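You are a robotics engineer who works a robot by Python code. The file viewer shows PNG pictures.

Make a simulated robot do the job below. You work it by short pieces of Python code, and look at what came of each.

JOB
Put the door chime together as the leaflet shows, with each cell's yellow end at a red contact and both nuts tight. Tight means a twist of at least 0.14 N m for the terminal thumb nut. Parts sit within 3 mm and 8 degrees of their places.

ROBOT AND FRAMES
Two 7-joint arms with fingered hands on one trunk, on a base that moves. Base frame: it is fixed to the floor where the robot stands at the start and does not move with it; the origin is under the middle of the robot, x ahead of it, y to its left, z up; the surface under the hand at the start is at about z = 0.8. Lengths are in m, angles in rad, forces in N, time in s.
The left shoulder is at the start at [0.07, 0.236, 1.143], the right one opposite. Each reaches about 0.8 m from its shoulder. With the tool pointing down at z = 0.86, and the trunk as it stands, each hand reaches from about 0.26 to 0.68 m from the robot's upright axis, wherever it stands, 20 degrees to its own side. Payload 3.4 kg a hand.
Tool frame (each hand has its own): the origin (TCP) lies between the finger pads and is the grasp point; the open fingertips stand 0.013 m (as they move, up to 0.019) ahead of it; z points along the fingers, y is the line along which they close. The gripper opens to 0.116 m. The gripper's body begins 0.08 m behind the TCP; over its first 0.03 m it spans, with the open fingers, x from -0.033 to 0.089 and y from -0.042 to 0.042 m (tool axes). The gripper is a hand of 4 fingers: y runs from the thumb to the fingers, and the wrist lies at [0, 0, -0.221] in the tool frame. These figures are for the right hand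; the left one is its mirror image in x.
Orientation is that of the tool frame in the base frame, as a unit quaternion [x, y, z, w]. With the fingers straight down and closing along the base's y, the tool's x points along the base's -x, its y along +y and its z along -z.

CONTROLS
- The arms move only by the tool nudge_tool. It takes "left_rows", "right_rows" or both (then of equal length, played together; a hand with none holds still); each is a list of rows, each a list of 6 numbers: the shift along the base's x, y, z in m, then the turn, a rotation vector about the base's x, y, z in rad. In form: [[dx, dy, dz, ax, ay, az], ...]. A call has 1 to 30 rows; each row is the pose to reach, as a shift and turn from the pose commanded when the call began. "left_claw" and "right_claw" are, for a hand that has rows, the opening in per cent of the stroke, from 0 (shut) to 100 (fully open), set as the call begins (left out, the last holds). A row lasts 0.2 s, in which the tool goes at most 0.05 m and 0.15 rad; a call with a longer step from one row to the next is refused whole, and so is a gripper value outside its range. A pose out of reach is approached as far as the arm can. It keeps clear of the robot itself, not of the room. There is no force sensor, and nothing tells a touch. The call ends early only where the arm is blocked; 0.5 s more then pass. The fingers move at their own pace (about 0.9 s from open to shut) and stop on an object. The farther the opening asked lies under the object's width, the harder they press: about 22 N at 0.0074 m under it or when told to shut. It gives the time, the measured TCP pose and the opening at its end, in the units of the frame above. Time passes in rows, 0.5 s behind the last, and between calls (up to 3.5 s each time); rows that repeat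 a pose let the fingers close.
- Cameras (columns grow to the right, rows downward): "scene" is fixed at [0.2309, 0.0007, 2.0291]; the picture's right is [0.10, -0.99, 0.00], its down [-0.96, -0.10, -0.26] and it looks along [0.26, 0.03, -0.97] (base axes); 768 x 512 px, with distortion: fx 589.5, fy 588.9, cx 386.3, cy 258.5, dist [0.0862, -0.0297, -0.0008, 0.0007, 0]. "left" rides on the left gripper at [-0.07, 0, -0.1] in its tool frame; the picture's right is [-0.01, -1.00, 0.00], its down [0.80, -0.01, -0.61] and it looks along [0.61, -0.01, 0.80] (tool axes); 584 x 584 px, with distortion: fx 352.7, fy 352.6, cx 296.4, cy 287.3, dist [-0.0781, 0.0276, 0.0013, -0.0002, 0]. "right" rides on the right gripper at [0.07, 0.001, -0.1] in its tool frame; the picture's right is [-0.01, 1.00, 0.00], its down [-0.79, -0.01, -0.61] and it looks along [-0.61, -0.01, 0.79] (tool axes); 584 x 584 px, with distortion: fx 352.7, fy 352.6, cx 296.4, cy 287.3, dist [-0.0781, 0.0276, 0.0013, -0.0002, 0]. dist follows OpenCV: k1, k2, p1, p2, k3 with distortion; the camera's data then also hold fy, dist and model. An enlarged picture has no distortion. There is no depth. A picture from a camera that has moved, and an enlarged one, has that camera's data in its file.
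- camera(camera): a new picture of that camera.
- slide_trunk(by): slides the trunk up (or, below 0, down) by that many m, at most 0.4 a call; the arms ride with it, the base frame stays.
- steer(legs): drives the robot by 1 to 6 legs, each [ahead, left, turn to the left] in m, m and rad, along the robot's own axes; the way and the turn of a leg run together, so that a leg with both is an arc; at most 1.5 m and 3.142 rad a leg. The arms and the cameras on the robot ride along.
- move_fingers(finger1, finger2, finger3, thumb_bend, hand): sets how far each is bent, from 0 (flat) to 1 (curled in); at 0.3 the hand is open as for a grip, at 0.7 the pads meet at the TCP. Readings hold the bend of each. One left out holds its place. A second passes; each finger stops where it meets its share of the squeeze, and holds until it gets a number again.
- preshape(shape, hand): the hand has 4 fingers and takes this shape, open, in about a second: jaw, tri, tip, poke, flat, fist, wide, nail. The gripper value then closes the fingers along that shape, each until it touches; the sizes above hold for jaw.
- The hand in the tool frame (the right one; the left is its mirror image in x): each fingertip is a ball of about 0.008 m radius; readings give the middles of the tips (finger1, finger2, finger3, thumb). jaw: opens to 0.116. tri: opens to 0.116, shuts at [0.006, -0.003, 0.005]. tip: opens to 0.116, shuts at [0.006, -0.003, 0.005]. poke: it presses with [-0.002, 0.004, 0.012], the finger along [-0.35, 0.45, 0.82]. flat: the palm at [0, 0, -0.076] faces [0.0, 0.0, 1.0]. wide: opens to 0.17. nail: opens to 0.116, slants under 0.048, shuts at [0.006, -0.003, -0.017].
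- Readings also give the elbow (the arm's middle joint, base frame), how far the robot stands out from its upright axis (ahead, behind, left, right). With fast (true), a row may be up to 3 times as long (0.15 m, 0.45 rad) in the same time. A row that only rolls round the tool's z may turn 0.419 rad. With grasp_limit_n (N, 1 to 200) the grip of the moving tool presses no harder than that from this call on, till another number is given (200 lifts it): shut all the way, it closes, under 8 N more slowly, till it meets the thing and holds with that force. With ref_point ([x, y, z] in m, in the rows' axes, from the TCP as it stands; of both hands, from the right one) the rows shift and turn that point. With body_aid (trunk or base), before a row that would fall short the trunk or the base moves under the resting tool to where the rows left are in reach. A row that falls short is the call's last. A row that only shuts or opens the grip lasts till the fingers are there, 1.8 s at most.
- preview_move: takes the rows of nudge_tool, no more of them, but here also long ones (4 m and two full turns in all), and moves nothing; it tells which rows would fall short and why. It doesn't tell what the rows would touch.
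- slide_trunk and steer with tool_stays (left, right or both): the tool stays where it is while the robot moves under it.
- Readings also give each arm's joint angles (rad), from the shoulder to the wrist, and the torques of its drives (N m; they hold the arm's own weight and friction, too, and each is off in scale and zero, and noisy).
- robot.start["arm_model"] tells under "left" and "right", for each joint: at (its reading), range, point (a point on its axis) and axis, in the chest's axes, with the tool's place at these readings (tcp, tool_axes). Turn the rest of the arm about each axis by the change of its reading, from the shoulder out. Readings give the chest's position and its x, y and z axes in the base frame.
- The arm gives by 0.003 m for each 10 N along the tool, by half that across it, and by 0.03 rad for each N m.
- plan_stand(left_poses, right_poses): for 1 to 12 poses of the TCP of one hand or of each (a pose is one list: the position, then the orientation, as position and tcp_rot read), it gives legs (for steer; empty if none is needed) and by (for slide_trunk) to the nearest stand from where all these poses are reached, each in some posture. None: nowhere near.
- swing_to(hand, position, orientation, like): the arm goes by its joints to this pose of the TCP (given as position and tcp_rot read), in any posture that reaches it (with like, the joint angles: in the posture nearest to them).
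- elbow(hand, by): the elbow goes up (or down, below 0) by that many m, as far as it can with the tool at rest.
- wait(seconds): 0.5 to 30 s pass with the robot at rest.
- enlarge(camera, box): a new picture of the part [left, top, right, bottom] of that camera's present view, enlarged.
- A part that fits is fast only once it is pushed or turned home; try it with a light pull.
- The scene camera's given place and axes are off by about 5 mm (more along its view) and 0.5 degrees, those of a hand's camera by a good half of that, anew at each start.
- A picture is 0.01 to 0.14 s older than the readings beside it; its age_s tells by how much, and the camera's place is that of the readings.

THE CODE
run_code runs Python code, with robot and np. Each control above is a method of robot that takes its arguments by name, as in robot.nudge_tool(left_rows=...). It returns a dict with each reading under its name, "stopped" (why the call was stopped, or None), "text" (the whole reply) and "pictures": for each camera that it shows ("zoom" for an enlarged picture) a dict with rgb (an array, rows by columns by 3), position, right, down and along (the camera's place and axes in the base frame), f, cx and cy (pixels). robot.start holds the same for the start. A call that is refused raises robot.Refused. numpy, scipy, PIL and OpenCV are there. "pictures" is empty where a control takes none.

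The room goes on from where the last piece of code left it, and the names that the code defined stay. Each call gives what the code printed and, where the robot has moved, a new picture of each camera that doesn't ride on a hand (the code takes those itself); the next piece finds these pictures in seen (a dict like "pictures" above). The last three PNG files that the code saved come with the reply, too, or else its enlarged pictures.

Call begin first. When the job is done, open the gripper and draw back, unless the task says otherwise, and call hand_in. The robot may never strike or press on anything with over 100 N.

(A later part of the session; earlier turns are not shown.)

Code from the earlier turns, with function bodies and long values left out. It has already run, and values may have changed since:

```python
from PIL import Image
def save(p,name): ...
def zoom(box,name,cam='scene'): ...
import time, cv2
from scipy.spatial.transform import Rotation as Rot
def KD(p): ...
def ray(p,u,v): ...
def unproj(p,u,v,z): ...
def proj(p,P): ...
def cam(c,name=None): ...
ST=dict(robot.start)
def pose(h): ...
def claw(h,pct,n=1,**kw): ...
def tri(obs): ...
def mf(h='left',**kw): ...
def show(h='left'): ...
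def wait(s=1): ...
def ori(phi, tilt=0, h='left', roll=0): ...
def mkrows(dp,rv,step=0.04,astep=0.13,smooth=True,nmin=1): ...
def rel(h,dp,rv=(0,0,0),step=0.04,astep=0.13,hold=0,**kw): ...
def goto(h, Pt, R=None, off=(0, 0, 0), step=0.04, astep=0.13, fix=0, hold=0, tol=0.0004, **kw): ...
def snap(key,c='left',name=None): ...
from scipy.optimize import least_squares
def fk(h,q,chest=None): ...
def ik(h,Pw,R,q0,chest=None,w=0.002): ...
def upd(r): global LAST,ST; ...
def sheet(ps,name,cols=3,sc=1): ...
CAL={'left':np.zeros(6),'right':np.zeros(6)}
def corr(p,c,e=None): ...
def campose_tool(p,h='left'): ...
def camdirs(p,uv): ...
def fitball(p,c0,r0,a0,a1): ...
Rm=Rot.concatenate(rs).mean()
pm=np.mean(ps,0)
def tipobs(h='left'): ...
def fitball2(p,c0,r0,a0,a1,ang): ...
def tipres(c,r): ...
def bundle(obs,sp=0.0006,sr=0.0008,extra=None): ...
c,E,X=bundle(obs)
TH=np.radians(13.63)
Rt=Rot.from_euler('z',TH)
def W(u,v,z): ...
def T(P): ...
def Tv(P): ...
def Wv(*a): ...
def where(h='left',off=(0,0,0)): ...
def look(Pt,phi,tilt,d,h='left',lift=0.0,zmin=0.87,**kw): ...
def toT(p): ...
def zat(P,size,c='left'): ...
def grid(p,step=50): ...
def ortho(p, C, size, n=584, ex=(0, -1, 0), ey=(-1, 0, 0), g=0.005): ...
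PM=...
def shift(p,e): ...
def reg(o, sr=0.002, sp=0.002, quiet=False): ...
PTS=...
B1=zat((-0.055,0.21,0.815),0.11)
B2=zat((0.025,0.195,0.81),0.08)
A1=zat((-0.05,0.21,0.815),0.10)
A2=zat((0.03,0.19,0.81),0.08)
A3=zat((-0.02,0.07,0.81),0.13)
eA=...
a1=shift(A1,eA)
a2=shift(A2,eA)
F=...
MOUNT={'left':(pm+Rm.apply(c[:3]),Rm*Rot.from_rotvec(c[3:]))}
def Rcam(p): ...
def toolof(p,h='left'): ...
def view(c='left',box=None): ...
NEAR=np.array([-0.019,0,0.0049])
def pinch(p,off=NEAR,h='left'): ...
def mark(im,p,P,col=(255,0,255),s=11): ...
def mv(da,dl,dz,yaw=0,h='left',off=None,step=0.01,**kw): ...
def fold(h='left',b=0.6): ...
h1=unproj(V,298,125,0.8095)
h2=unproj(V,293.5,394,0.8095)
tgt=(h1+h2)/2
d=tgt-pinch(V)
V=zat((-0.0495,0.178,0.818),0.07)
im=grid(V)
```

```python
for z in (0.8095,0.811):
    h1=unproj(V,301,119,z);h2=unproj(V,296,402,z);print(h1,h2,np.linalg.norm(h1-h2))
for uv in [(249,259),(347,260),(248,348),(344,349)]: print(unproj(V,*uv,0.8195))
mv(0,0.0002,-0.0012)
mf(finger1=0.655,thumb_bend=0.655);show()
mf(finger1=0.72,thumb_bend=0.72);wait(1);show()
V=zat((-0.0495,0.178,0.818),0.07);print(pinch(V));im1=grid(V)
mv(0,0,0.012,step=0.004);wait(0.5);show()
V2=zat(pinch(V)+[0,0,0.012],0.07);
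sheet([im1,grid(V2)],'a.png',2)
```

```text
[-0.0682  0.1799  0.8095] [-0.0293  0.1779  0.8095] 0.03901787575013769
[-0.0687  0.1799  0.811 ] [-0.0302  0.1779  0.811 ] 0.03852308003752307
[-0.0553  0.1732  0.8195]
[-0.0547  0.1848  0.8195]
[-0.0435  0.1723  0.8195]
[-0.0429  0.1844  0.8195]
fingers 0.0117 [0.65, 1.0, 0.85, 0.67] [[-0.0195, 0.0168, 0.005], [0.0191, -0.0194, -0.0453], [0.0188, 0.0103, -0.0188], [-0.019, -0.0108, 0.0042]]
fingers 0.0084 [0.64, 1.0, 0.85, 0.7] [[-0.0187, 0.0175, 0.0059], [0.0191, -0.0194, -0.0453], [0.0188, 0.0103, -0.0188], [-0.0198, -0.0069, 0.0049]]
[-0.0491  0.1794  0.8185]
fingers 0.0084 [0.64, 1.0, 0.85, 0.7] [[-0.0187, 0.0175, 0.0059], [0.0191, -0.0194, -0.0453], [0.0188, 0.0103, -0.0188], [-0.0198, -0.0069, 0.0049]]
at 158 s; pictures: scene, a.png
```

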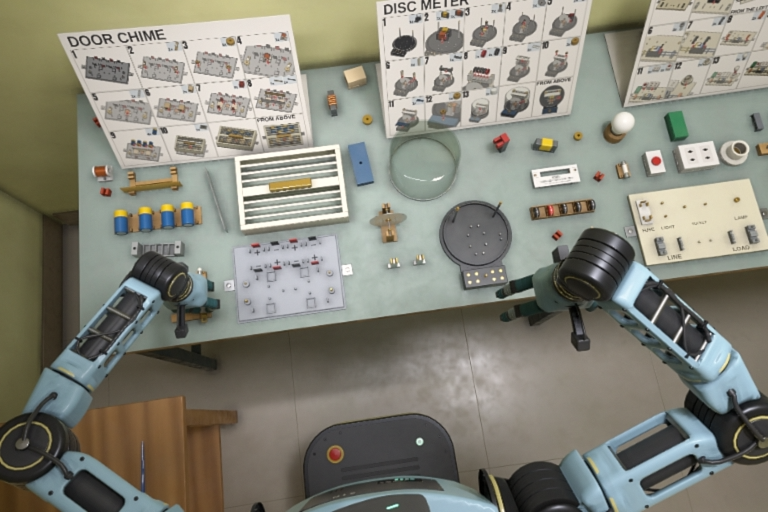

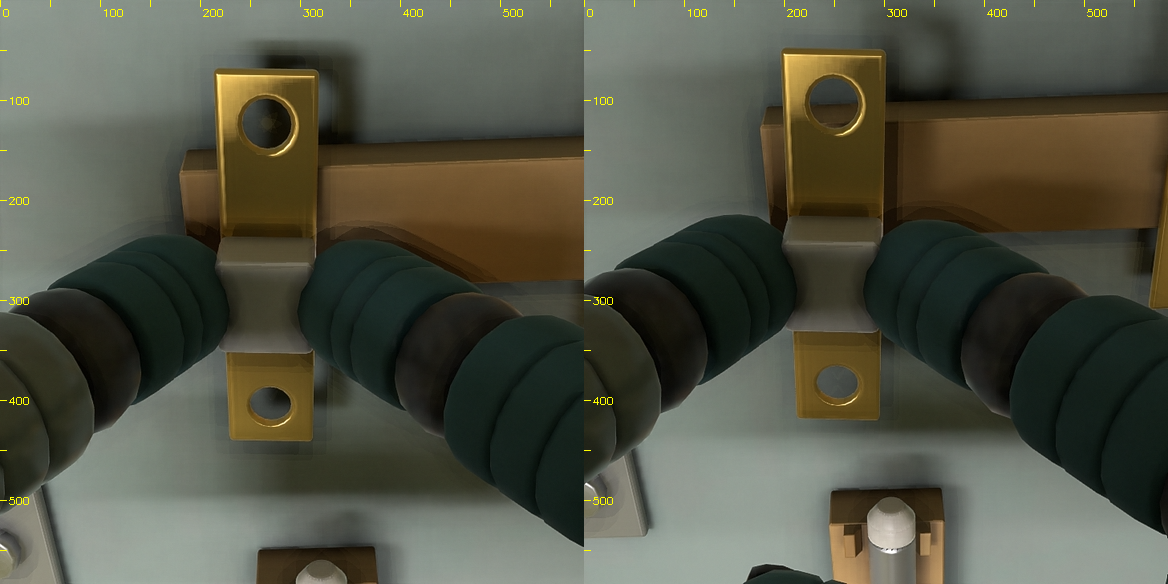

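```python
def intool(p,P,h='left'):
    Pt,R=toolof(p,h);return R.inv().apply(np.array(P)-Pt)
def fromtool(p,Q,h='left'):
    Pt,R=toolof(p,h);return R.apply(Q)+Pt
def level_pair(p,uv1,uv2,dist):
    a=unproj(p,*uv1,0.8);b=unproj(p,*uv2,0.8);s=dist/np.linalg.norm(a-b);o=p['position']
    return o+(a-o)*s,o+(b-o)*s
h1,h2=level_pair(V2,(835-584,104),(838-584,384.5),0.0383);print(h1,h2,pinch(V2))
H=np.array([intool(V2,h1),intool(V2,h2)]);print(H)
def ang(d): return np.degrees(np.arctan2(d[1],d[0]))
dphi=ang(Tv(pose('left')[1].apply([1,0,0])))-ang(h2-h1);print(dphi)
mv(0,0,0.025)
goto('left',(-0.0423,0.088,0.85),ori(dphi,0),off=H[0],step=0.02)
goto('left',(-0.0423,0.088,0.8315),ori(dphi,0),off=H[0],step=0.008);wait(0.5)
V=zat((-0.025,0.075,0.825),0.085);print(fromtool(V,H));where(off=H[0])
im=grid(V);mark(im,V,fromtool(V,H));mark(im,V,[PM['studL'],PM['pinL'],PM['blf'],PM['blb']],(0,255,255));Image.fromarray(im).save('a.png')
```

```text
[-0.0697  0.1752  0.8218] [-0.0315  0.1735  0.8218] [-0.0504  0.1787  0.8292]
[[-0.0382  0.0044  0.0122]
 [ 0.0001  0.0044  0.0123]]
-0.19547421065119153
[[-0.0442  0.086   0.8318]
 [-0.0059  0.0859  0.8318]]
left pt [-0.0445  0.0857  0.8321] phi -0.1 tilt 0.1 roll 0.0 q [1.637, 0.75, -1.894, 1.52, 1.634, -1.293, -0.817] w 0.0084
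at 162 s; pictures: scene, a.png
```

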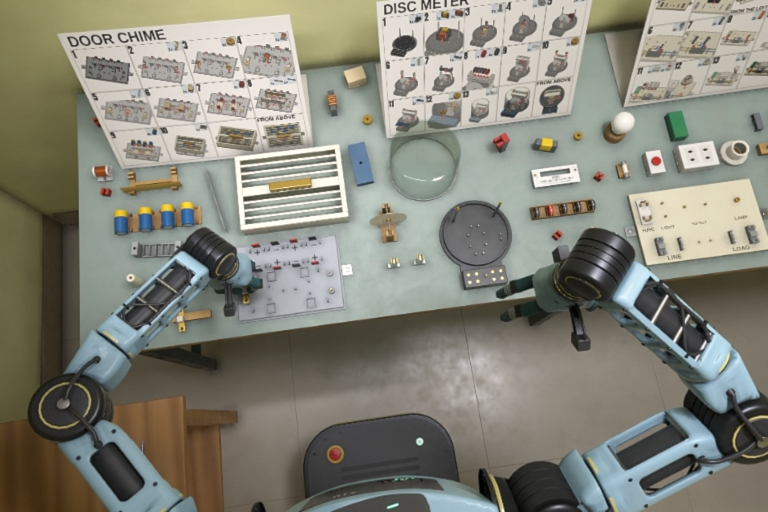

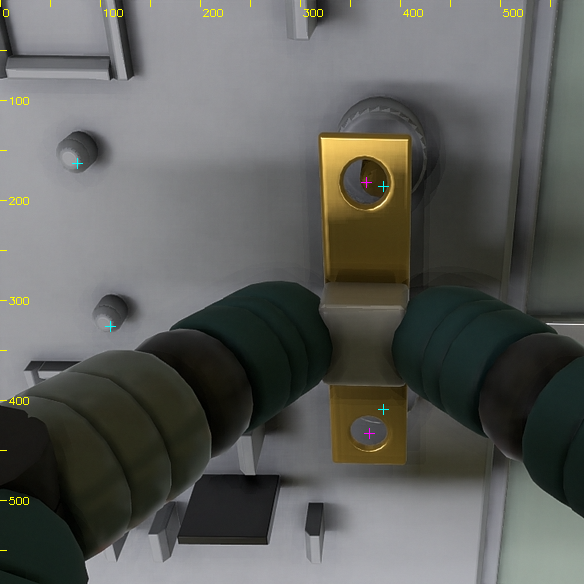

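```python
e=reg([(V,74,160,'blf'),(V,108.5,324,'blb'),(V,381,182,'studL')],sr=0.001,sp=0.001)
Vr=shift(V,e);Hn=fromtool(Vr,H);print(Hn)
d=np.array(PM['studL'])-Hn[0]
mv(d[0],d[1],-0.002,yaw=-ang(Hn[1]-Hn[0]),off=H[0]);wait(0.5)
def shot(P,size,marks=(),held=None,name='a.png',h='left'):
    V=zat(P,size,h);im=grid(V)
    if len(marks): mark(im,V,[PM[m] if isinstance(m,str) else m for m in marks],(0,255,255))
    if held is not None: mark(im,V,fromtool(V,held,h));print('held',fromtool(V,held,h))
    if name: Image.fromarray(im).save(name)
    V['im']=im
    return V
V=shot((-0.025,0.085,0.825),0.06,['studL','pinL'],H)
```

```text
reg [ 0.0006  0.0002 -0.0003  0.0001  0.0001 -0.0003] res mm [ 0.04  0.03 -0.09 -0.13  0.04  0.09]
[[-0.0437  0.0862  0.8315]
 [-0.0054  0.0861  0.8315]]
held [[-0.042   0.0888  0.829 ]
 [-0.0037  0.0888  0.829 ]]
at 164 s; pictures: scene, a.png
```

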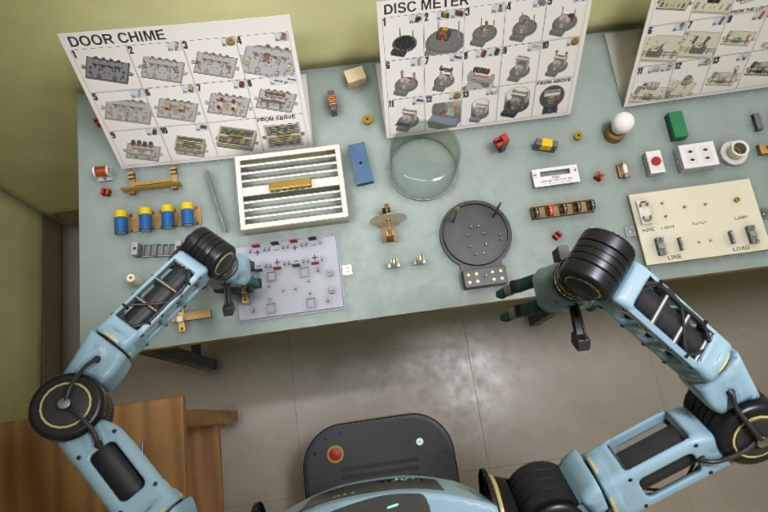

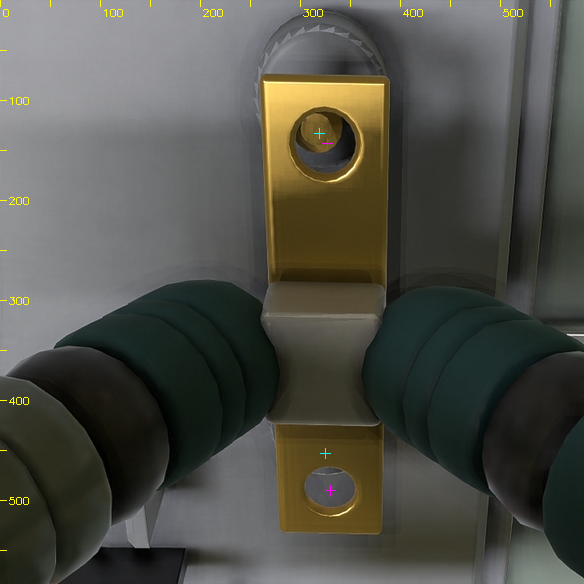

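```python
mv(-0.0006,-0.0003,0)
mv(0,0,-0.0065,step=0.002);wait(0.5)
V=shot((-0.025,0.085,0.82),0.06,['studL','pinL'],H)
```

```text
held [[-0.0428  0.0881  0.8216]
 [-0.0045  0.0881  0.8217]]
at 166 s; pictures: scene, a.png
```

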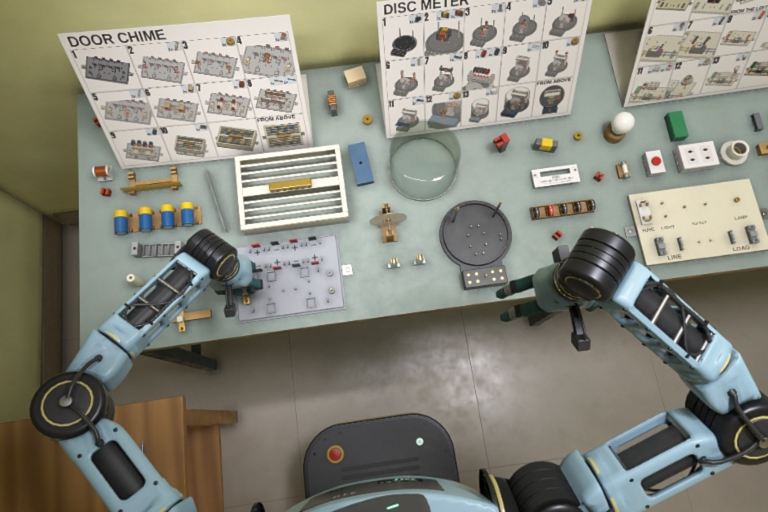

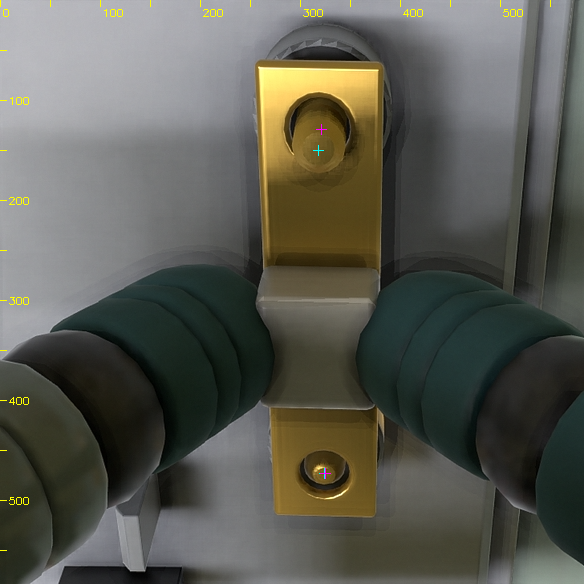

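```python
mv(0,0,-0.005,step=0.002);wait(0.5)
V1=shot((-0.025,0.085,0.82),0.06,['studL','pinL'],H,None)
mf(finger1=0.58,thumb_bend=0.6);show()
mv(0,0,0.025);
V2=shot((-0.025,0.085,0.82),0.07,['studL','pinL'],None,None)
mf(finger1=0.6,thumb_bend=0.6);show()
mv(0,0,0.01)
goto('left',(-0.061,0.2245,0.85),ori(1.3,0),off=NEAR,step=0.02)
goto('left',(-0.061,0.2245,0.824),ori(1.3,0),off=NEAR,step=0.008);wait(0.5)
V=shot((-0.061,0.2245,0.818),0.07,[],[NEAR],None)
sheet([V1['im'],V2['im'],V['im']],'a.png')
```

```text
held [[-0.0428  0.0891  0.8177]
 [-0.0045  0.0891  0.8176]]
fingers 0.0347 [0.57, 1.0, 0.85, 0.59] [[-0.019, 0.027, 0.0052], [0.0191, -0.0194, -0.0453], [0.0188, 0.0103, -0.0188], [-0.0187, -0.0233, 0.0038]]
fingers 0.0303 [0.6, 1.0, 0.85, 0.6] [[-0.0196, 0.0233, 0.0048], [0.0191, -0.0194, -0.0453], [0.0188, 0.0103, -0.0188], [-0.0187, -0.0233, 0.0038]]
held [[-0.0635  0.2258  0.824 ]]
at 176 s; pictures: scene, a.png
```

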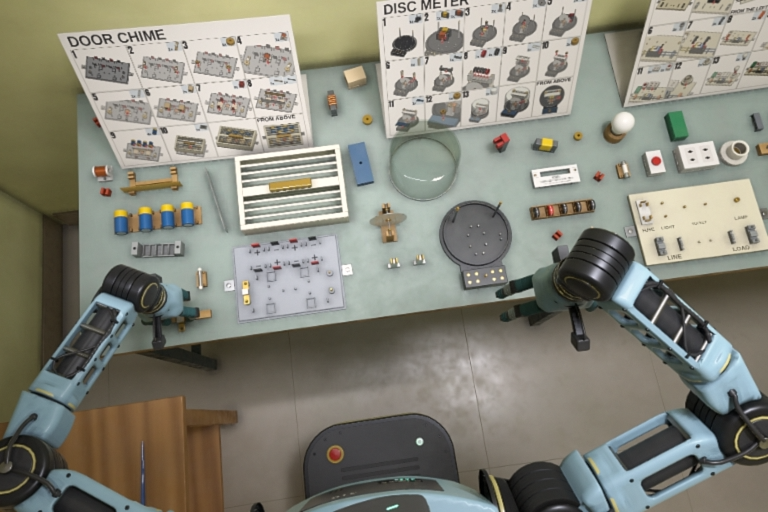

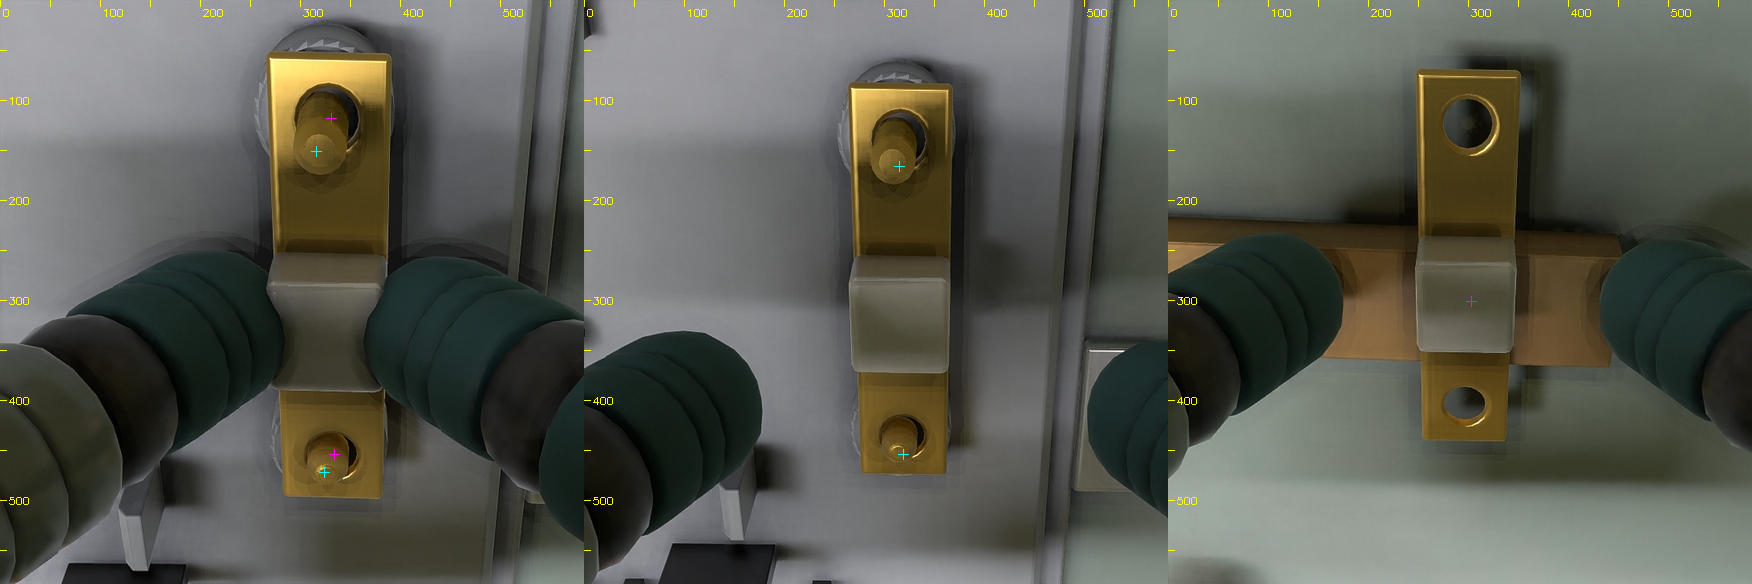

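```python
h1,h2=level_pair(V,(302.5,125),(298,406),0.0383);print(h1,h2,ang(h2-h1),pinch(V))
d=(h1+h2)/2+[0,0,0.0065]-pinch(V);print(d)
mv(*d,step=0.003);wait(0.5)
mf(finger1=0.64,thumb_bend=0.64);show()
mf(finger1=0.69,thumb_bend=0.69);wait(1);show()
mv(0,0,0.015,step=0.004);wait(0.5)
V=shot(pinch(view()),0.07,[],[NEAR])
```

```text
[-0.0797  0.2251  0.8112] [-0.0414  0.2259  0.8112] 1.1466358564638763 [-0.0635  0.2258  0.824 ]
[ 0.0029 -0.0003 -0.0063]
fingers 0.0184 [0.64, 1.0, 0.85, 0.64] [[-0.019, 0.0168, 0.0056], [0.0191, -0.0194, -0.0453], [0.0188, 0.0103, -0.0188], [-0.0196, -0.017, 0.0041]]
fingers 0.0079 [0.66, 1.0, 0.85, 0.7] [[-0.0192, 0.0126, 0.0063], [0.0191, -0.0194, -0.0453], [0.0188, 0.0103, -0.0188], [-0.0192, -0.0097, 0.0055]]
held [[-0.0599  0.2236  0.833 ]]
at 182 s; pictures: scene, a.png
```

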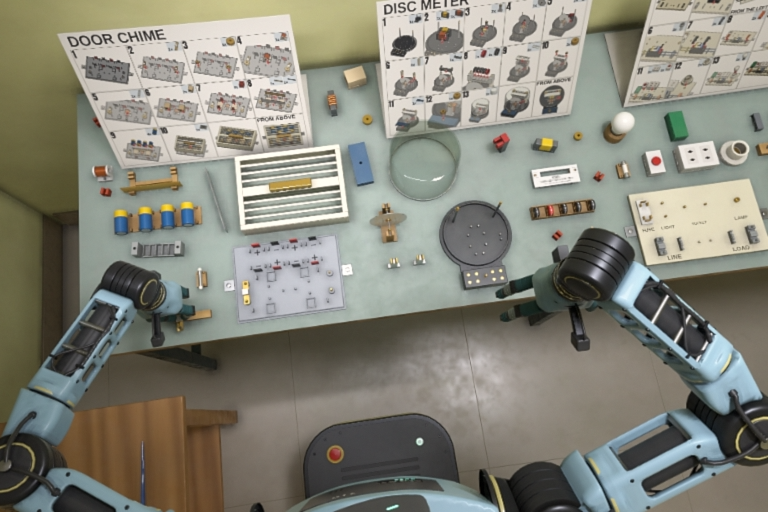

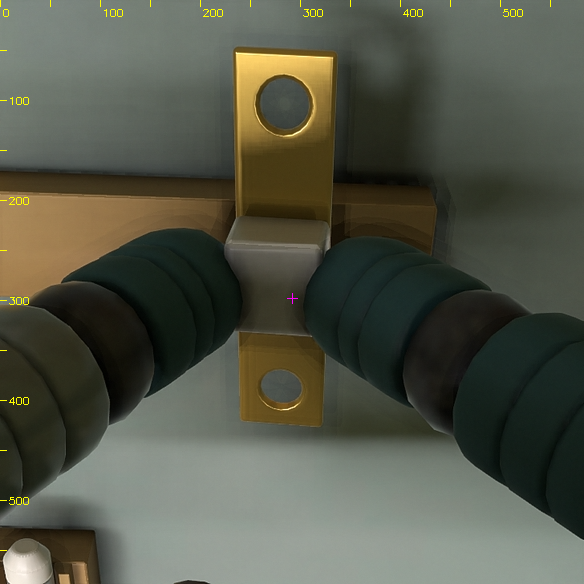

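```python
h1,h2=level_pair(V,(285,105),(281,390),0.0383)
H=np.array([intool(V,h1),intool(V,h2)]);print(H)
dphi=ang(Tv(pose('left')[1].apply([1,0,0])))-ang(h2-h1);print(dphi)
mv(0,0,0.035)
goto('left',(-0.0423,-0.088,0.86),ori(dphi,0),off=H[0],step=0.03)
goto('left',(-0.0423,-0.088,0.831),ori(dphi,0),off=H[0],step=0.008,fix=1);wait(0.5)
V=shot((-0.025,-0.075,0.825),0.085,['studR','pinR','brf','brb'],H);where()
```

```text
[[-0.0398  0.0011  0.0123]
 [-0.0015  0.0014  0.0125]]
0.5098478413083019
held [[-0.0413 -0.0884  0.8297]
 [-0.003  -0.0883  0.8296]]
left pt [-0.0014 -0.087   0.842 ] phi 0.4 tilt 0.1 roll 0.1 q [1.534, 0.26, -1.81, 1.258, 1.613, -1.316, -0.564] w 0.0078
at 189 s; pictures: scene, a.png
```

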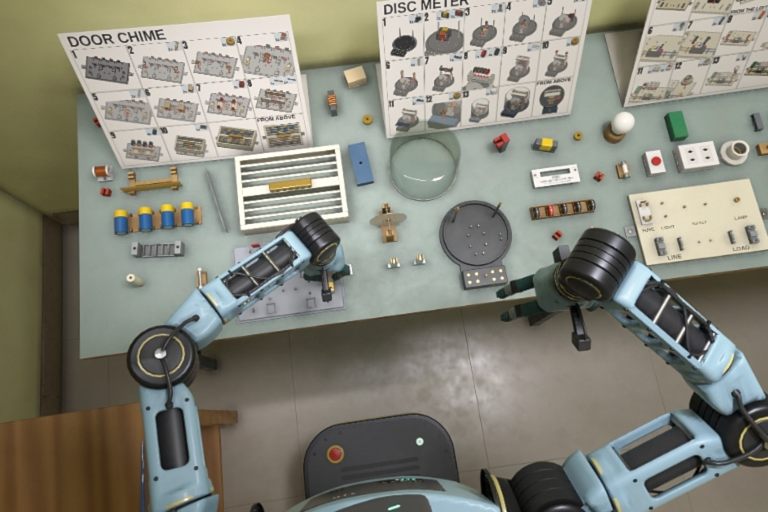

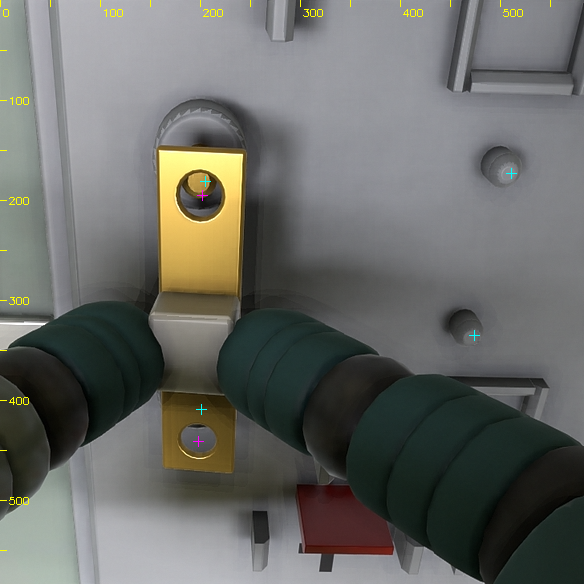

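```python
e=reg([(V,507,172,'brf'),(V,470,336,'brb'),(V,199.5,180,'studR')],sr=0.001,sp=0.001)
H=np.array([intool(V,x) for x in level_pair(V,(200.5,195.5),(197,440.5),0.0383)])
Vr=shift(V,e);Hn=fromtool(Vr,H);print(Hn)
d=np.array(PM['studR'])-Hn[0]
mv(d[0],d[1],0,yaw=-ang(Hn[1]-Hn[0]),off=H[0])
mv(0,0,0.8225-Hn[0][2],step=0.002);wait(0.5)
V=shot((-0.025,-0.085,0.82),0.06,['studR','pinR'],H)
```

```text
reg [ 0.0002  0.0008 -0.0005 -0.      0.      0.0001] res mm [-0.    0.06  0.03 -0.11 -0.01  0.03]
[[-0.0409 -0.0878  0.8287]
 [-0.0026 -0.0878  0.8287]]
held [[-0.0442 -0.0881  0.8214]
 [-0.0059 -0.0881  0.8214]]
at 191 s; pictures: scene, a.png
```

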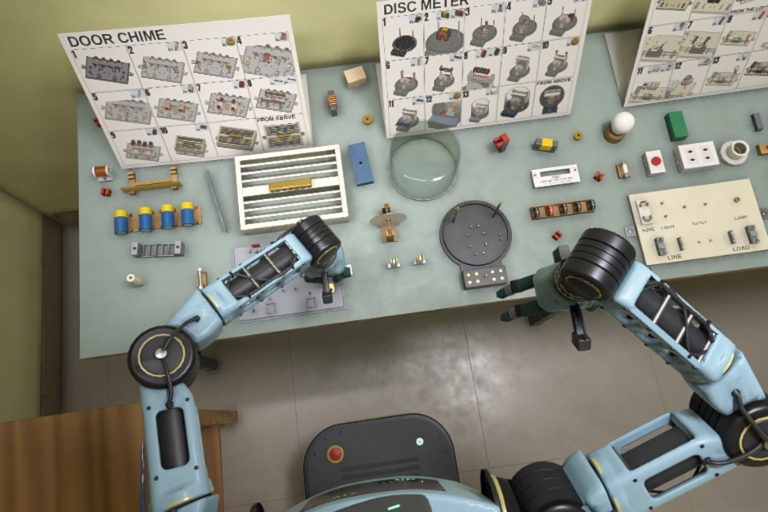

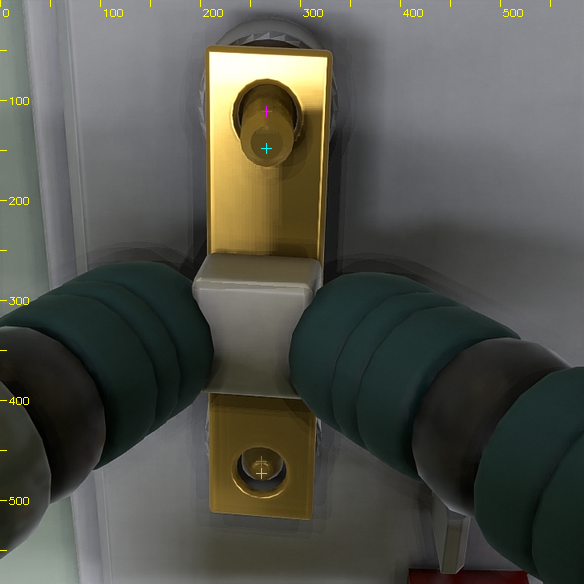

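```python
mv(0,0,-0.0045,step=0.002);wait(0.5)
mf(finger1=0.6,thumb_bend=0.6);show()
mv(0,0,0.025)
V2=shot((-0.025,-0.085,0.82),0.07,['studR','pinR'],None,'a.png')
goto('left',(-0.04,0.1,0.97),ori(0,0))
ims=[]
for b in [(355,107,379,131),(611,239,635,263),(565,124,589,148),(575,253,599,277),(595,250,619,274),(217,30,241,54),(562,30,586,54),(445,84,469,108)]:
    z=view('scene',[b[0]-6,b[1],b[2]+6,b[3]]);ims.append(cv2.resize(z['rgb'],(384,256)))
sheet(ims,'b.png',4)
```

```text
fingers 0.0308 [0.6, 1.0, 0.85, 0.59] [[-0.0188, 0.0225, 0.0051], [0.0191, -0.0194, -0.0453], [0.0188, 0.0103, -0.0188], [-0.0184, -0.0232, 0.0037]]
at 196 s; pictures: scene, a.png, b.png
```

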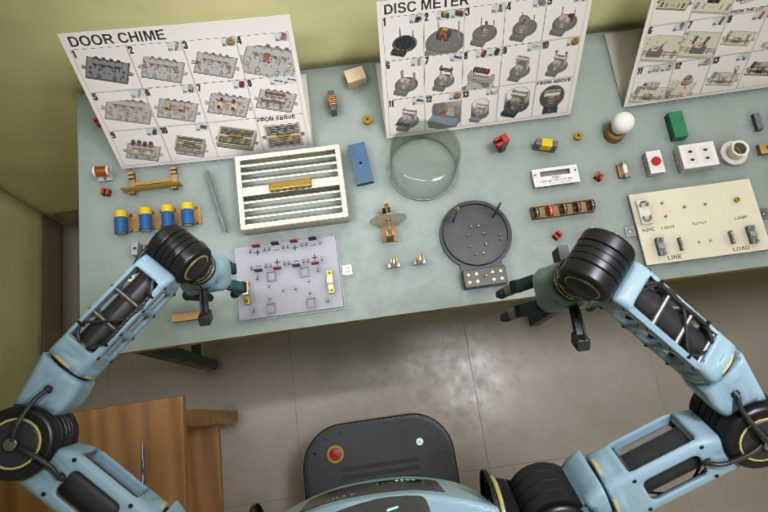

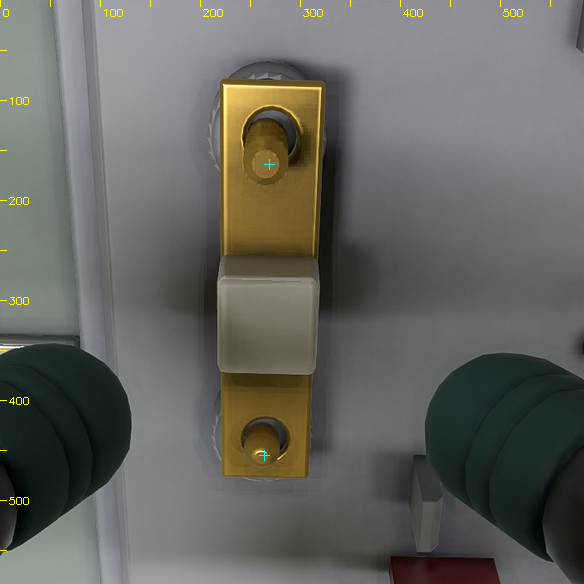

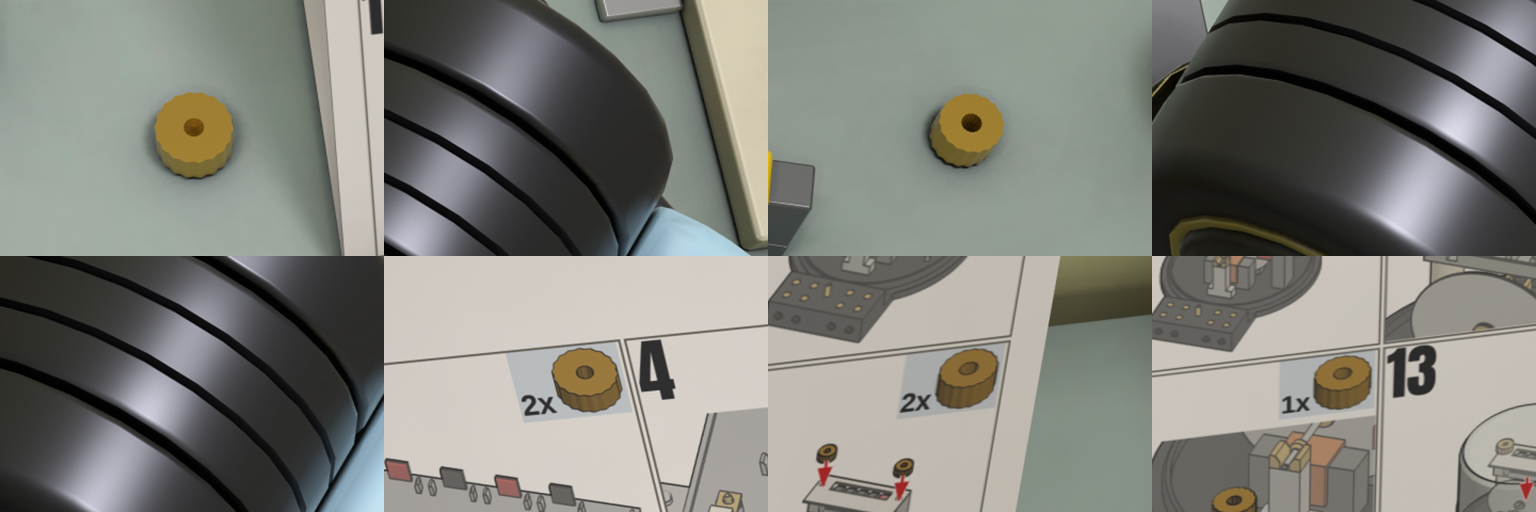

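```python
def robotpos():
    x,y,th=ST['robot x, y, heading'];p=T([x,y,0]);print('robot at',p[:2],'heading %.1f'%np.degrees(th-TH),'chest z',ST['chest position'][2],ST['stands out']);return p[:2],th-TH
robotpos()
goto('right',(-0.30,-0.55,1.05),ori(0,0,'right'));where('right')
mf(finger1=0.3,thumb_bend=0.3,finger3=0.3);mf(finger2=0.3);wait(2);upd(robot.preshape(shape='jaw',hand='left'));show()
goto('left',(0.0,-0.03,1.02),ori(0,30));where();wait(0.5)
V=view();SC=view('scene')
Image.fromarray(cv2.resize(grid(V),None,fx=2,fy=2,interpolation=cv2.INTER_CUBIC)).save('a.png')
```

```text
robot at [-0.5323 -0.1303] heading -0.2 chest z 1.1543 [0.54, 0.263, 0.502, 0.557]
NOTE: right hand out of reach, approached as far as the arm can row 2 (row 2: joint 6 at its end (1 is at the shoulder); short by 0.007 m and 0.0 rad)
right pt [-0.2148 -0.4768  1.0942] phi -0.5 tilt 0.0 roll 0.2 q [2.131, 1.546, -1.543, 2.213, 1.962, -2.021, -0.808] w 0.1157
jaw 0.1159 [0.3, 0.3, 0.3, 0.29] [[-0.0186, 0.0647, 0.0052], [0.0191, 0.0661, 0.0054], [0.0188, -0.0661, 0.0059], [-0.0181, -0.0658, 0.0056]]
left pt [ 0.0011 -0.0333  1.0182] phi -0.4 tilt 29.8 roll -0.1 q [1.88, 0.651, -1.721, 1.922, 1.309, -1.37, -0.265] w 0.1159
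at 205 s; pictures: scene, a.png
```

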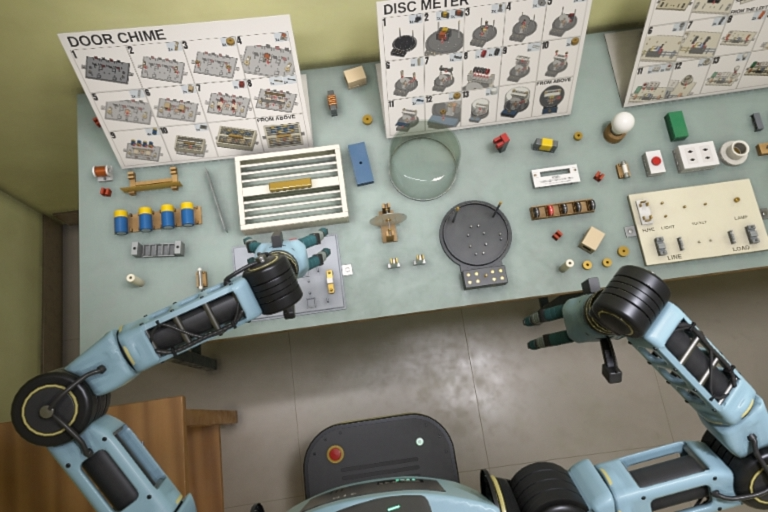

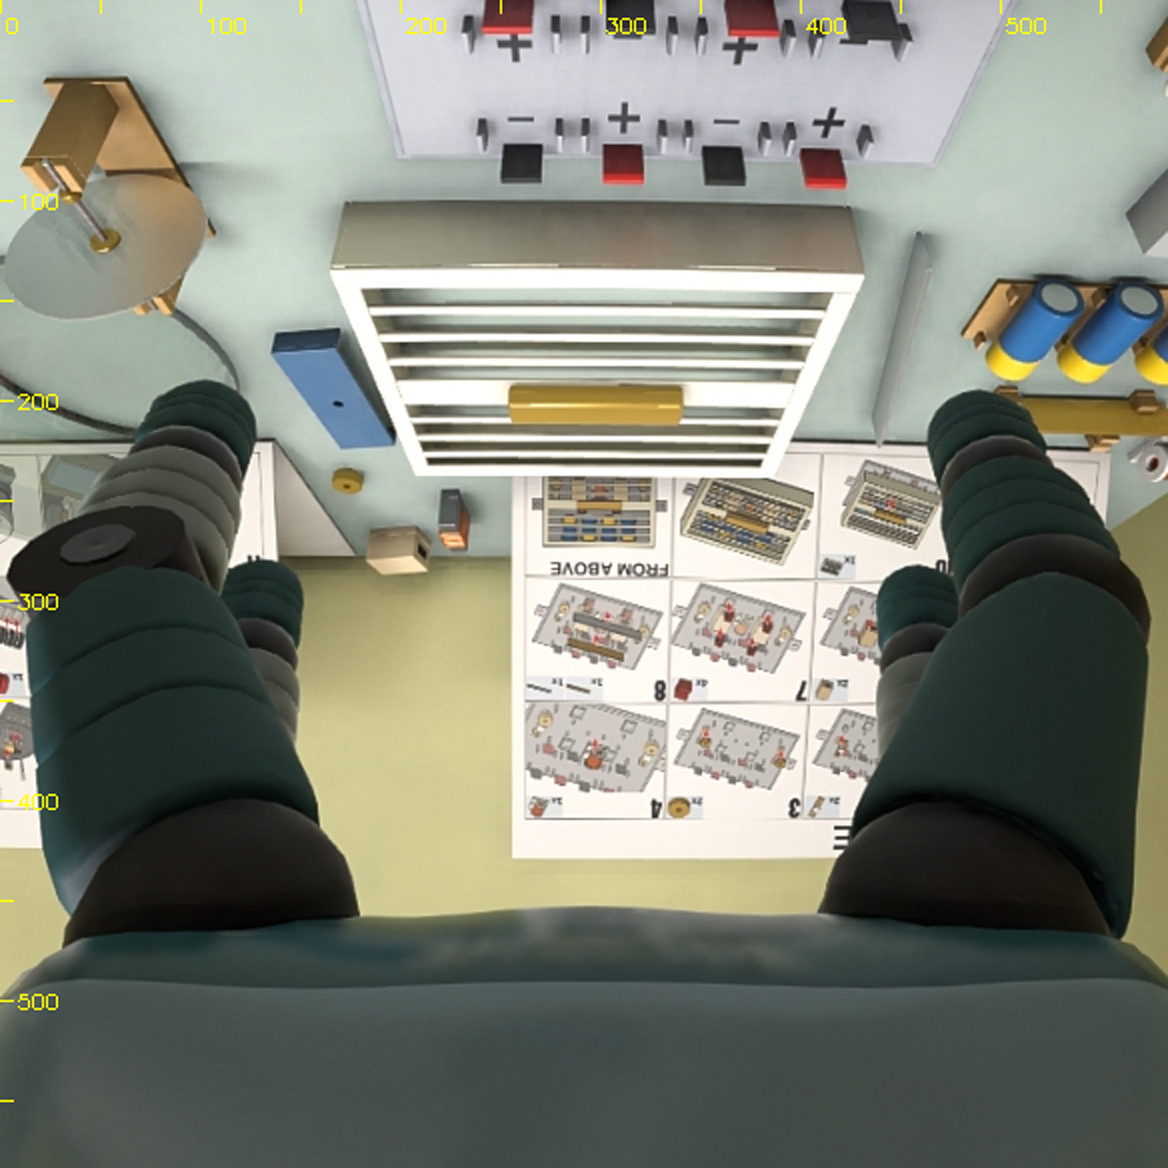

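```python
kn=[((238,323),(-0.084,0.114,0.8005)),((345,309),(-0.084,-0.114,0.8005)),((232.5,247),(0.084,0.114,0.8005)),((336,234),(0.084,-0.114,0.8005))]
tab=[((387,138),(137,221)),((122,169),(555,227)),((367.5,119.5),(173.5,240))]
for s,v in tab: 
    P=unproj(V,*v,0.8 if s[0]!=367.5 else 0.806);print(P);kn.append((s,P))
def f(e): return np.r_[np.concatenate([proj(corr(SC,e),P)[0]-np.array(s) for s,P in kn])/0.7,e[:3]/0.006,e[3:]/0.009]
s=least_squares(f,np.zeros(6),x_scale=0.001);print(s.x,s.fun.round(1));CAL['scene']=s.x
SC=view('scene')
print('chime top right',tri([(SC,289,15),(V,256.5,428)]))
print('cover top FL',tri([(SC,239,224),(V,432,138)]),'FR',tri([(SC,348,211),(V,165,134)]),'BL',tri([(SC,234,156),(V,388,239)]),'BR',tri([(SC,340,144),(V,208,237)]))
print('cover foot',unproj(V,172,101,0.8),unproj(V,425,104,0.8))
print('handle',tri([(SC,269,184),(V,340,209)]))
print('wall',unproj(V,200,278,0.8),'meter leaflet back',unproj(V,178,278,0.8))
print('box1',unproj(V,199,275,0.815),'item',unproj(V,227,260,0.81))
print('chime top left',unproj(SC,58,33,1.06),'meter top?')
for k,(u,v) in PTS.items(): print(k,unproj(SC,u,v,0.81))
for uv in [(423,160),(460,160),(389,165),(386,220),(476,232),(352,143),(366,184)]: print(uv,unproj(SC,*uv,0.8),unproj(SC,*uv,0.9))
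```

```text
[ 0.2997 -0.2552  0.8   ]
[0.3023 0.343  0.8   ]
[ 0.3418 -0.2153  0.806 ]
[ 0.0122  0.0038 -0.0132 -0.0032  0.0008  0.0005] [ 0.1  0.8  1.3 -0.4 -0.1  0.8  1.1 -0.  -0.1 -1.6 -1.3 -1.9 -0.4  2.4  2.   0.6 -2.2 -0.4  0.1  0.1]
chime top right (array([ 0.4411, -0.0877,  1.065 ]), [0.0002, 0.0002])
cover top FL (array([0.1285, 0.0931, 0.8193]), [0.0013, 0.0013]) FR (array([ 0.1211, -0.1482,  0.8281]), [0.0037, 0.0037]) BL (array([0.2797, 0.0867, 0.839 ]), [0.0005, 0.0005]) BR (array([ 0.2784, -0.1464,  0.8386]), [0.0009, 0.0009])
cover foot [ 0.1061 -0.145   0.8   ] [0.1065 0.0835 0.8   ]
handle (array([0.1995, 0.0147, 0.8506]), [0.0001, 0.0001])
wall [ 0.4923 -0.2126  0.8   ] meter leaflet back [ 0.4929 -0.2549  0.8   ]
box1 [ 0.4465 -0.2014  0.815 ] item [ 0.3985 -0.1441  0.81  ]
chime top left [0.4563 0.338  1.06  ] meter top?
coil [0.2898 0.3798 0.81  ]
red1 [0.2439 0.3725 0.81  ]
red2 [0.4169 0.3849 0.81  ]
red3 [ 0.1342 -0.7062  0.81  ]
red4 [ 0.0129 -0.5874  0.81  ]
box1 [ 0.4549 -0.2015  0.81  ]
box2 [-0.0063 -0.6592  0.81  ]
nutA [ 0.3452 -0.2154  0.81  ]
nutB [-0.0416 -0.7176  0.81  ]
nutc [ 0.2358 -0.6791  0.81  ]
nutd [-0.0615 -0.6359  0.81  ]
nute [-0.0608 -0.6788  0.81  ]
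plunger [0.0223 0.1799 0.81  ]
link1 [-0.0595  0.2275  0.81  ]
link2 [-0.049   0.1819  0.81  ]
steel [0.1945 0.1392 0.81  ]
brass [0.2433 0.2768 0.81  ]
cover [ 0.2033 -0.0265  0.81  ]
cell1 [0.1704 0.343  0.81  ]
cell4 [0.1706 0.2054 0.81  ]
spacer [0.0325 0.316  0.81  ]
cplate [-0.003  -0.0021  0.81  ]
(423, 160) [ 0.232  -0.3285  0.8   ] [ 0.1882 -0.3156  0.9   ]
(460, 160) [ 0.2202 -0.4115  0.8   ] [ 0.1774 -0.392   0.9   ]
(389, 165) [ 0.2305 -0.2504  0.8   ] [ 0.1869 -0.2438  0.9   ]
(386, 220) [ 0.1015 -0.2257  0.8   ] [ 0.0683 -0.2211  0.9   ]
(476, 232) [ 0.0467 -0.4179  0.8   ] [ 0.0179 -0.3978  0.9   ]
(352, 143) [ 0.2956 -0.174   0.8   ] [ 0.2467 -0.1735  0.9   ]
(366, 184) [ 0.192  -0.1928  0.8   ] [ 0.1515 -0.1908  0.9   ]
at 205 s; pictures: none, as the robot has not moved
```

```python
fold(b=0.6);wait(2)
goto('left',(0.05,0.0,1.15),ori(0,75));where();wait(0.5)
P,R=T(ST['left_position']),Rt.inv()*pose('left')[1]
S=zat(P+R.apply([0,0,-0.1]),0.3,'scene')
i1=ortho(S,P+R.apply([0.0,0,-0.1]),0.3,750,R.apply([0,1,0]),R.apply([0,0,1]),0.02)
r=rel('left',(0,0,0),pose('left')[1].apply([0,0,1])*np.pi/2,astep=0.3);where();wait(0.5)
P,R=T(ST['left_position']),Rt.inv()*pose('left')[1]
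S=zat(P+R.apply([0,0,-0.1]),0.3,'scene')
i2=ortho(S,P+R.apply([0.0,0,-0.1]),0.3,750,R.apply([1,0,0]),R.apply([0,0,1]),0.02)
sheet([i1,i2],'a.png',2)
r=rel('left',(0,0,0),-pose('left')[1].apply([0,0,1])*np.pi/2,astep=0.3);show()
```

```text
fingers 0.0309 [0.6, 1.0, 0.8, 0.6] [[-0.0195, 0.0225, 0.005], [0.0195, -0.0188, -0.043], [0.0193, 0.0062, -0.0092], [-0.0177, -0.0222, 0.0054]]
left pt [0.0492 0.0012 1.1506] phi 0.0 tilt 75.3 roll 0.1 q [1.96, 0.843, -1.784, 2.199, 0.497, -1.304, 0.019] w 0.0309
left pt [0.0503 0.0013 1.1521] phi -90.0 tilt 0.5 roll -75.5 q [2.332, 0.728, -2.166, 2.192, 0.579, -1.168, -1.309] w 0.0309
fingers 0.0309 [0.6, 1.0, 0.83, 0.6] [[-0.0195, 0.0225, 0.005], [0.0188, -0.0191, -0.0433], [0.0196, 0.0097, -0.0134], [-0.0177, -0.0222, 0.0054]]
at 221 s; pictures: scene, a.png
```

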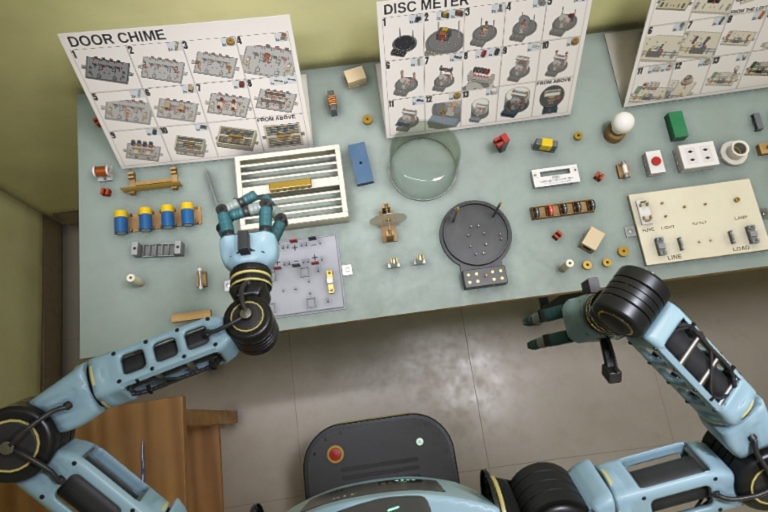

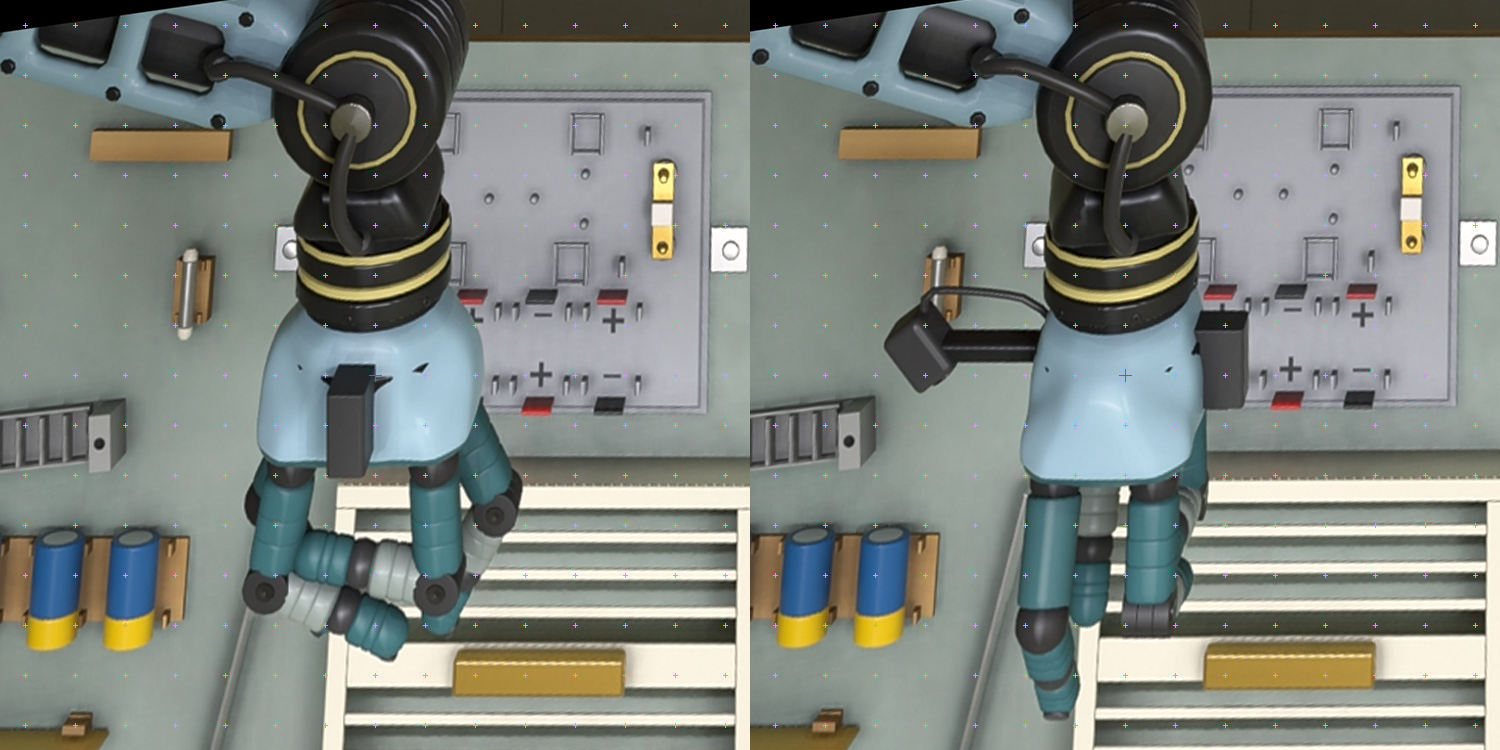

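```python
def finger(x,sgn,ty,tz):
    b=np.array([0.028,-0.08]);t=np.array([ty*sgn,tz]);d=np.linalg.norm(t-b);L1,L2=0.0445,0.051
    d=min(d,L1+L2-1e-4);a=(L1**2-L2**2+d*d)/(2*d);hh=np.sqrt(max(L1**2-a*a,0));e=(t-b)/np.linalg.norm(t-b);n=np.array([e[1],-e[0]])
    k=b+a*e+hh*n;S=[]
    for s in np.linspace(0,1,6): q=b+(k-b)*s;S.append([x,sgn*q[0],q[1],0.0105])
    for s in np.linspace(0.15,1,9): q=k+(t-k)*s;S.append([x,sgn*q[0],q[1],0.0093-0.0017*s])
    return S
def handmodel(w=0.03,mode='near'):
    y=w/2+0.0076;S=[]
    S+=finger(-0.019,1,y,0.005)+finger(-0.019,-1,-y,0.005)
    if mode=='near': S+=finger(0.019,1,-0.019,-0.044)+finger(0.019,-1,0.0103,-0.0185)
    else: S+=finger(0.019,1,y,0.005)+finger(0.019,-1,-y,0.005)
    for x in(-0.021,0,0.021):
        for yy in(-0.031,-0.01,0.01,0.031):
            for z in(-0.088,-0.103,-0.117): S.append([x,yy,z,0.013])
    for z in(-0.088,-0.103,-0.118): S.append([0.038,0,z,0.011])
    S+=[[-0.082,0,-0.11,0.018],[-0.06,0,-0.113,0.01],[-0.045,0,-0.113,0.01],[-0.07,0,-0.133,0.006]]
    for z in(-0.14,-0.16,-0.185): S.append([0,0,z,0.034])
    S.append([0,0,-0.221,0.055])
    return np.array(S)
def box(a0,a1,l0,l1,z1,z0=0.7):
    c=np.array([a0+a1,l0+l1,z0+z1])/2;hf=np.array([a1-a0,l1-l0,z1-z0])/2
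    def f(P):
        q=abs(P-c)-hf;return np.linalg.norm(np.maximum(q,0),axis=1)+np.minimum(q.max(1),0)
    return f
def cyl(a,l,r,z1):
    def f(P):
        q=np.c_[np.hypot(P[:,0]-a,P[:,1]-l)-r,P[:,2]-z1];return np.linalg.norm(np.maximum(q,0),axis=1)+np.minimum(q.max(1),0)
    return f
def leaf(l0,l1):
    e=np.array([0.145,0.265]);Ln=np.linalg.norm(e);e/=Ln;n=np.array([-e[1],e[0]])
    def f(P):
        q2=P[:,[0,2]]-[0.298,0.8]
        q=np.c_[q2@n,P[:,2]-1.07,np.maximum(l0-P[:,1],P[:,1]-l1)];return np.linalg.norm(np.maximum(q,0),axis=1)+np.minimum(q.max(1),0)
    return f
ENV={'table':lambda P:P[:,2]-0.8,'wall':lambda P:0.492-P[:,0],'leafC':leaf(-0.09,0.345),'leafM':leaf(-0.69,-0.254),'cover':box(0.105,0.287,-0.148,0.088,0.843),'handle':box(0.185,0.21,-0.075,0.018,0.858),
'dome':cyl(0.225,-0.33,0.084,0.94),'disc':cyl(0.09,-0.222,0.045,0.87),'blue':box(0.19,0.3,-0.2,-0.145,0.815),'item':box(0.37,0.43,-0.158,-0.13,0.825),'box1':cyl(0.45,-0.201,0.028,0.83)}
def clear(Pt,R,w=0.03,mode='near',off=NEAR,skip=('table',),env=None):
    S=handmodel(w,mode);C=np.array(Pt)+(Rt.inv()*R).apply(S[:,:3]-off)
    return sorted([(round(float((f(C)-S[:,3]).min()),4),k) for k,f in (env or ENV).items() if k not in skip])
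res=[]
for phi in range(-100,10,10):
    for tilt in (0,10,20,30):
        cl=min([clear((0.342,-0.215,0.809+dz),ori(phi,tilt),0.036) for dz in(0,0.02,0.05)]);res.append((cl[0][0],phi,tilt,cl[:3]))
for r in sorted(res)[::-1][:10]: print(r)
```

```text
(0.0079, -70, 30, [(0.0079, 'leafM'), (0.0133, 'blue'), (0.0196, 'item')])
(0.0054, -60, 30, [(0.0054, 'leafM'), (0.0158, 'item'), (0.016, 'cover')])
(0.0037, -90, 20, [(0.0037, 'leafM'), (0.0074, 'blue'), (0.0095, 'leafC')])
(0.0033, -80, 30, [(0.0033, 'leafC'), (0.0084, 'blue'), (0.0087, 'leafM')])
(0.0023, -80, 20, [(0.0023, 'leafM'), (0.0115, 'blue'), (0.0177, 'leafC')])
(0.0018, -70, 20, [(0.0018, 'leafM'), (0.0166, 'blue'), (0.0264, 'item')])
(0.0008, -100, 20, [(0.0008, 'leafM'), (0.0055, 'blue'), (0.01, 'leafC')])
(0.0003, -50, 30, [(0.0003, 'leafM'), (0.0133, 'item'), (0.016, 'cover')])
(-0.002, -90, 10, [(-0.002, 'leafM'), (0.0093, 'blue'), (0.0259, 'dome')])
(-0.0032, -80, 10, [(-0.0032, 'leafM'), (0.0139, 'blue'), (0.0268, 'dome')])
at 221 s; pictures: none, as the robot has not moved
```

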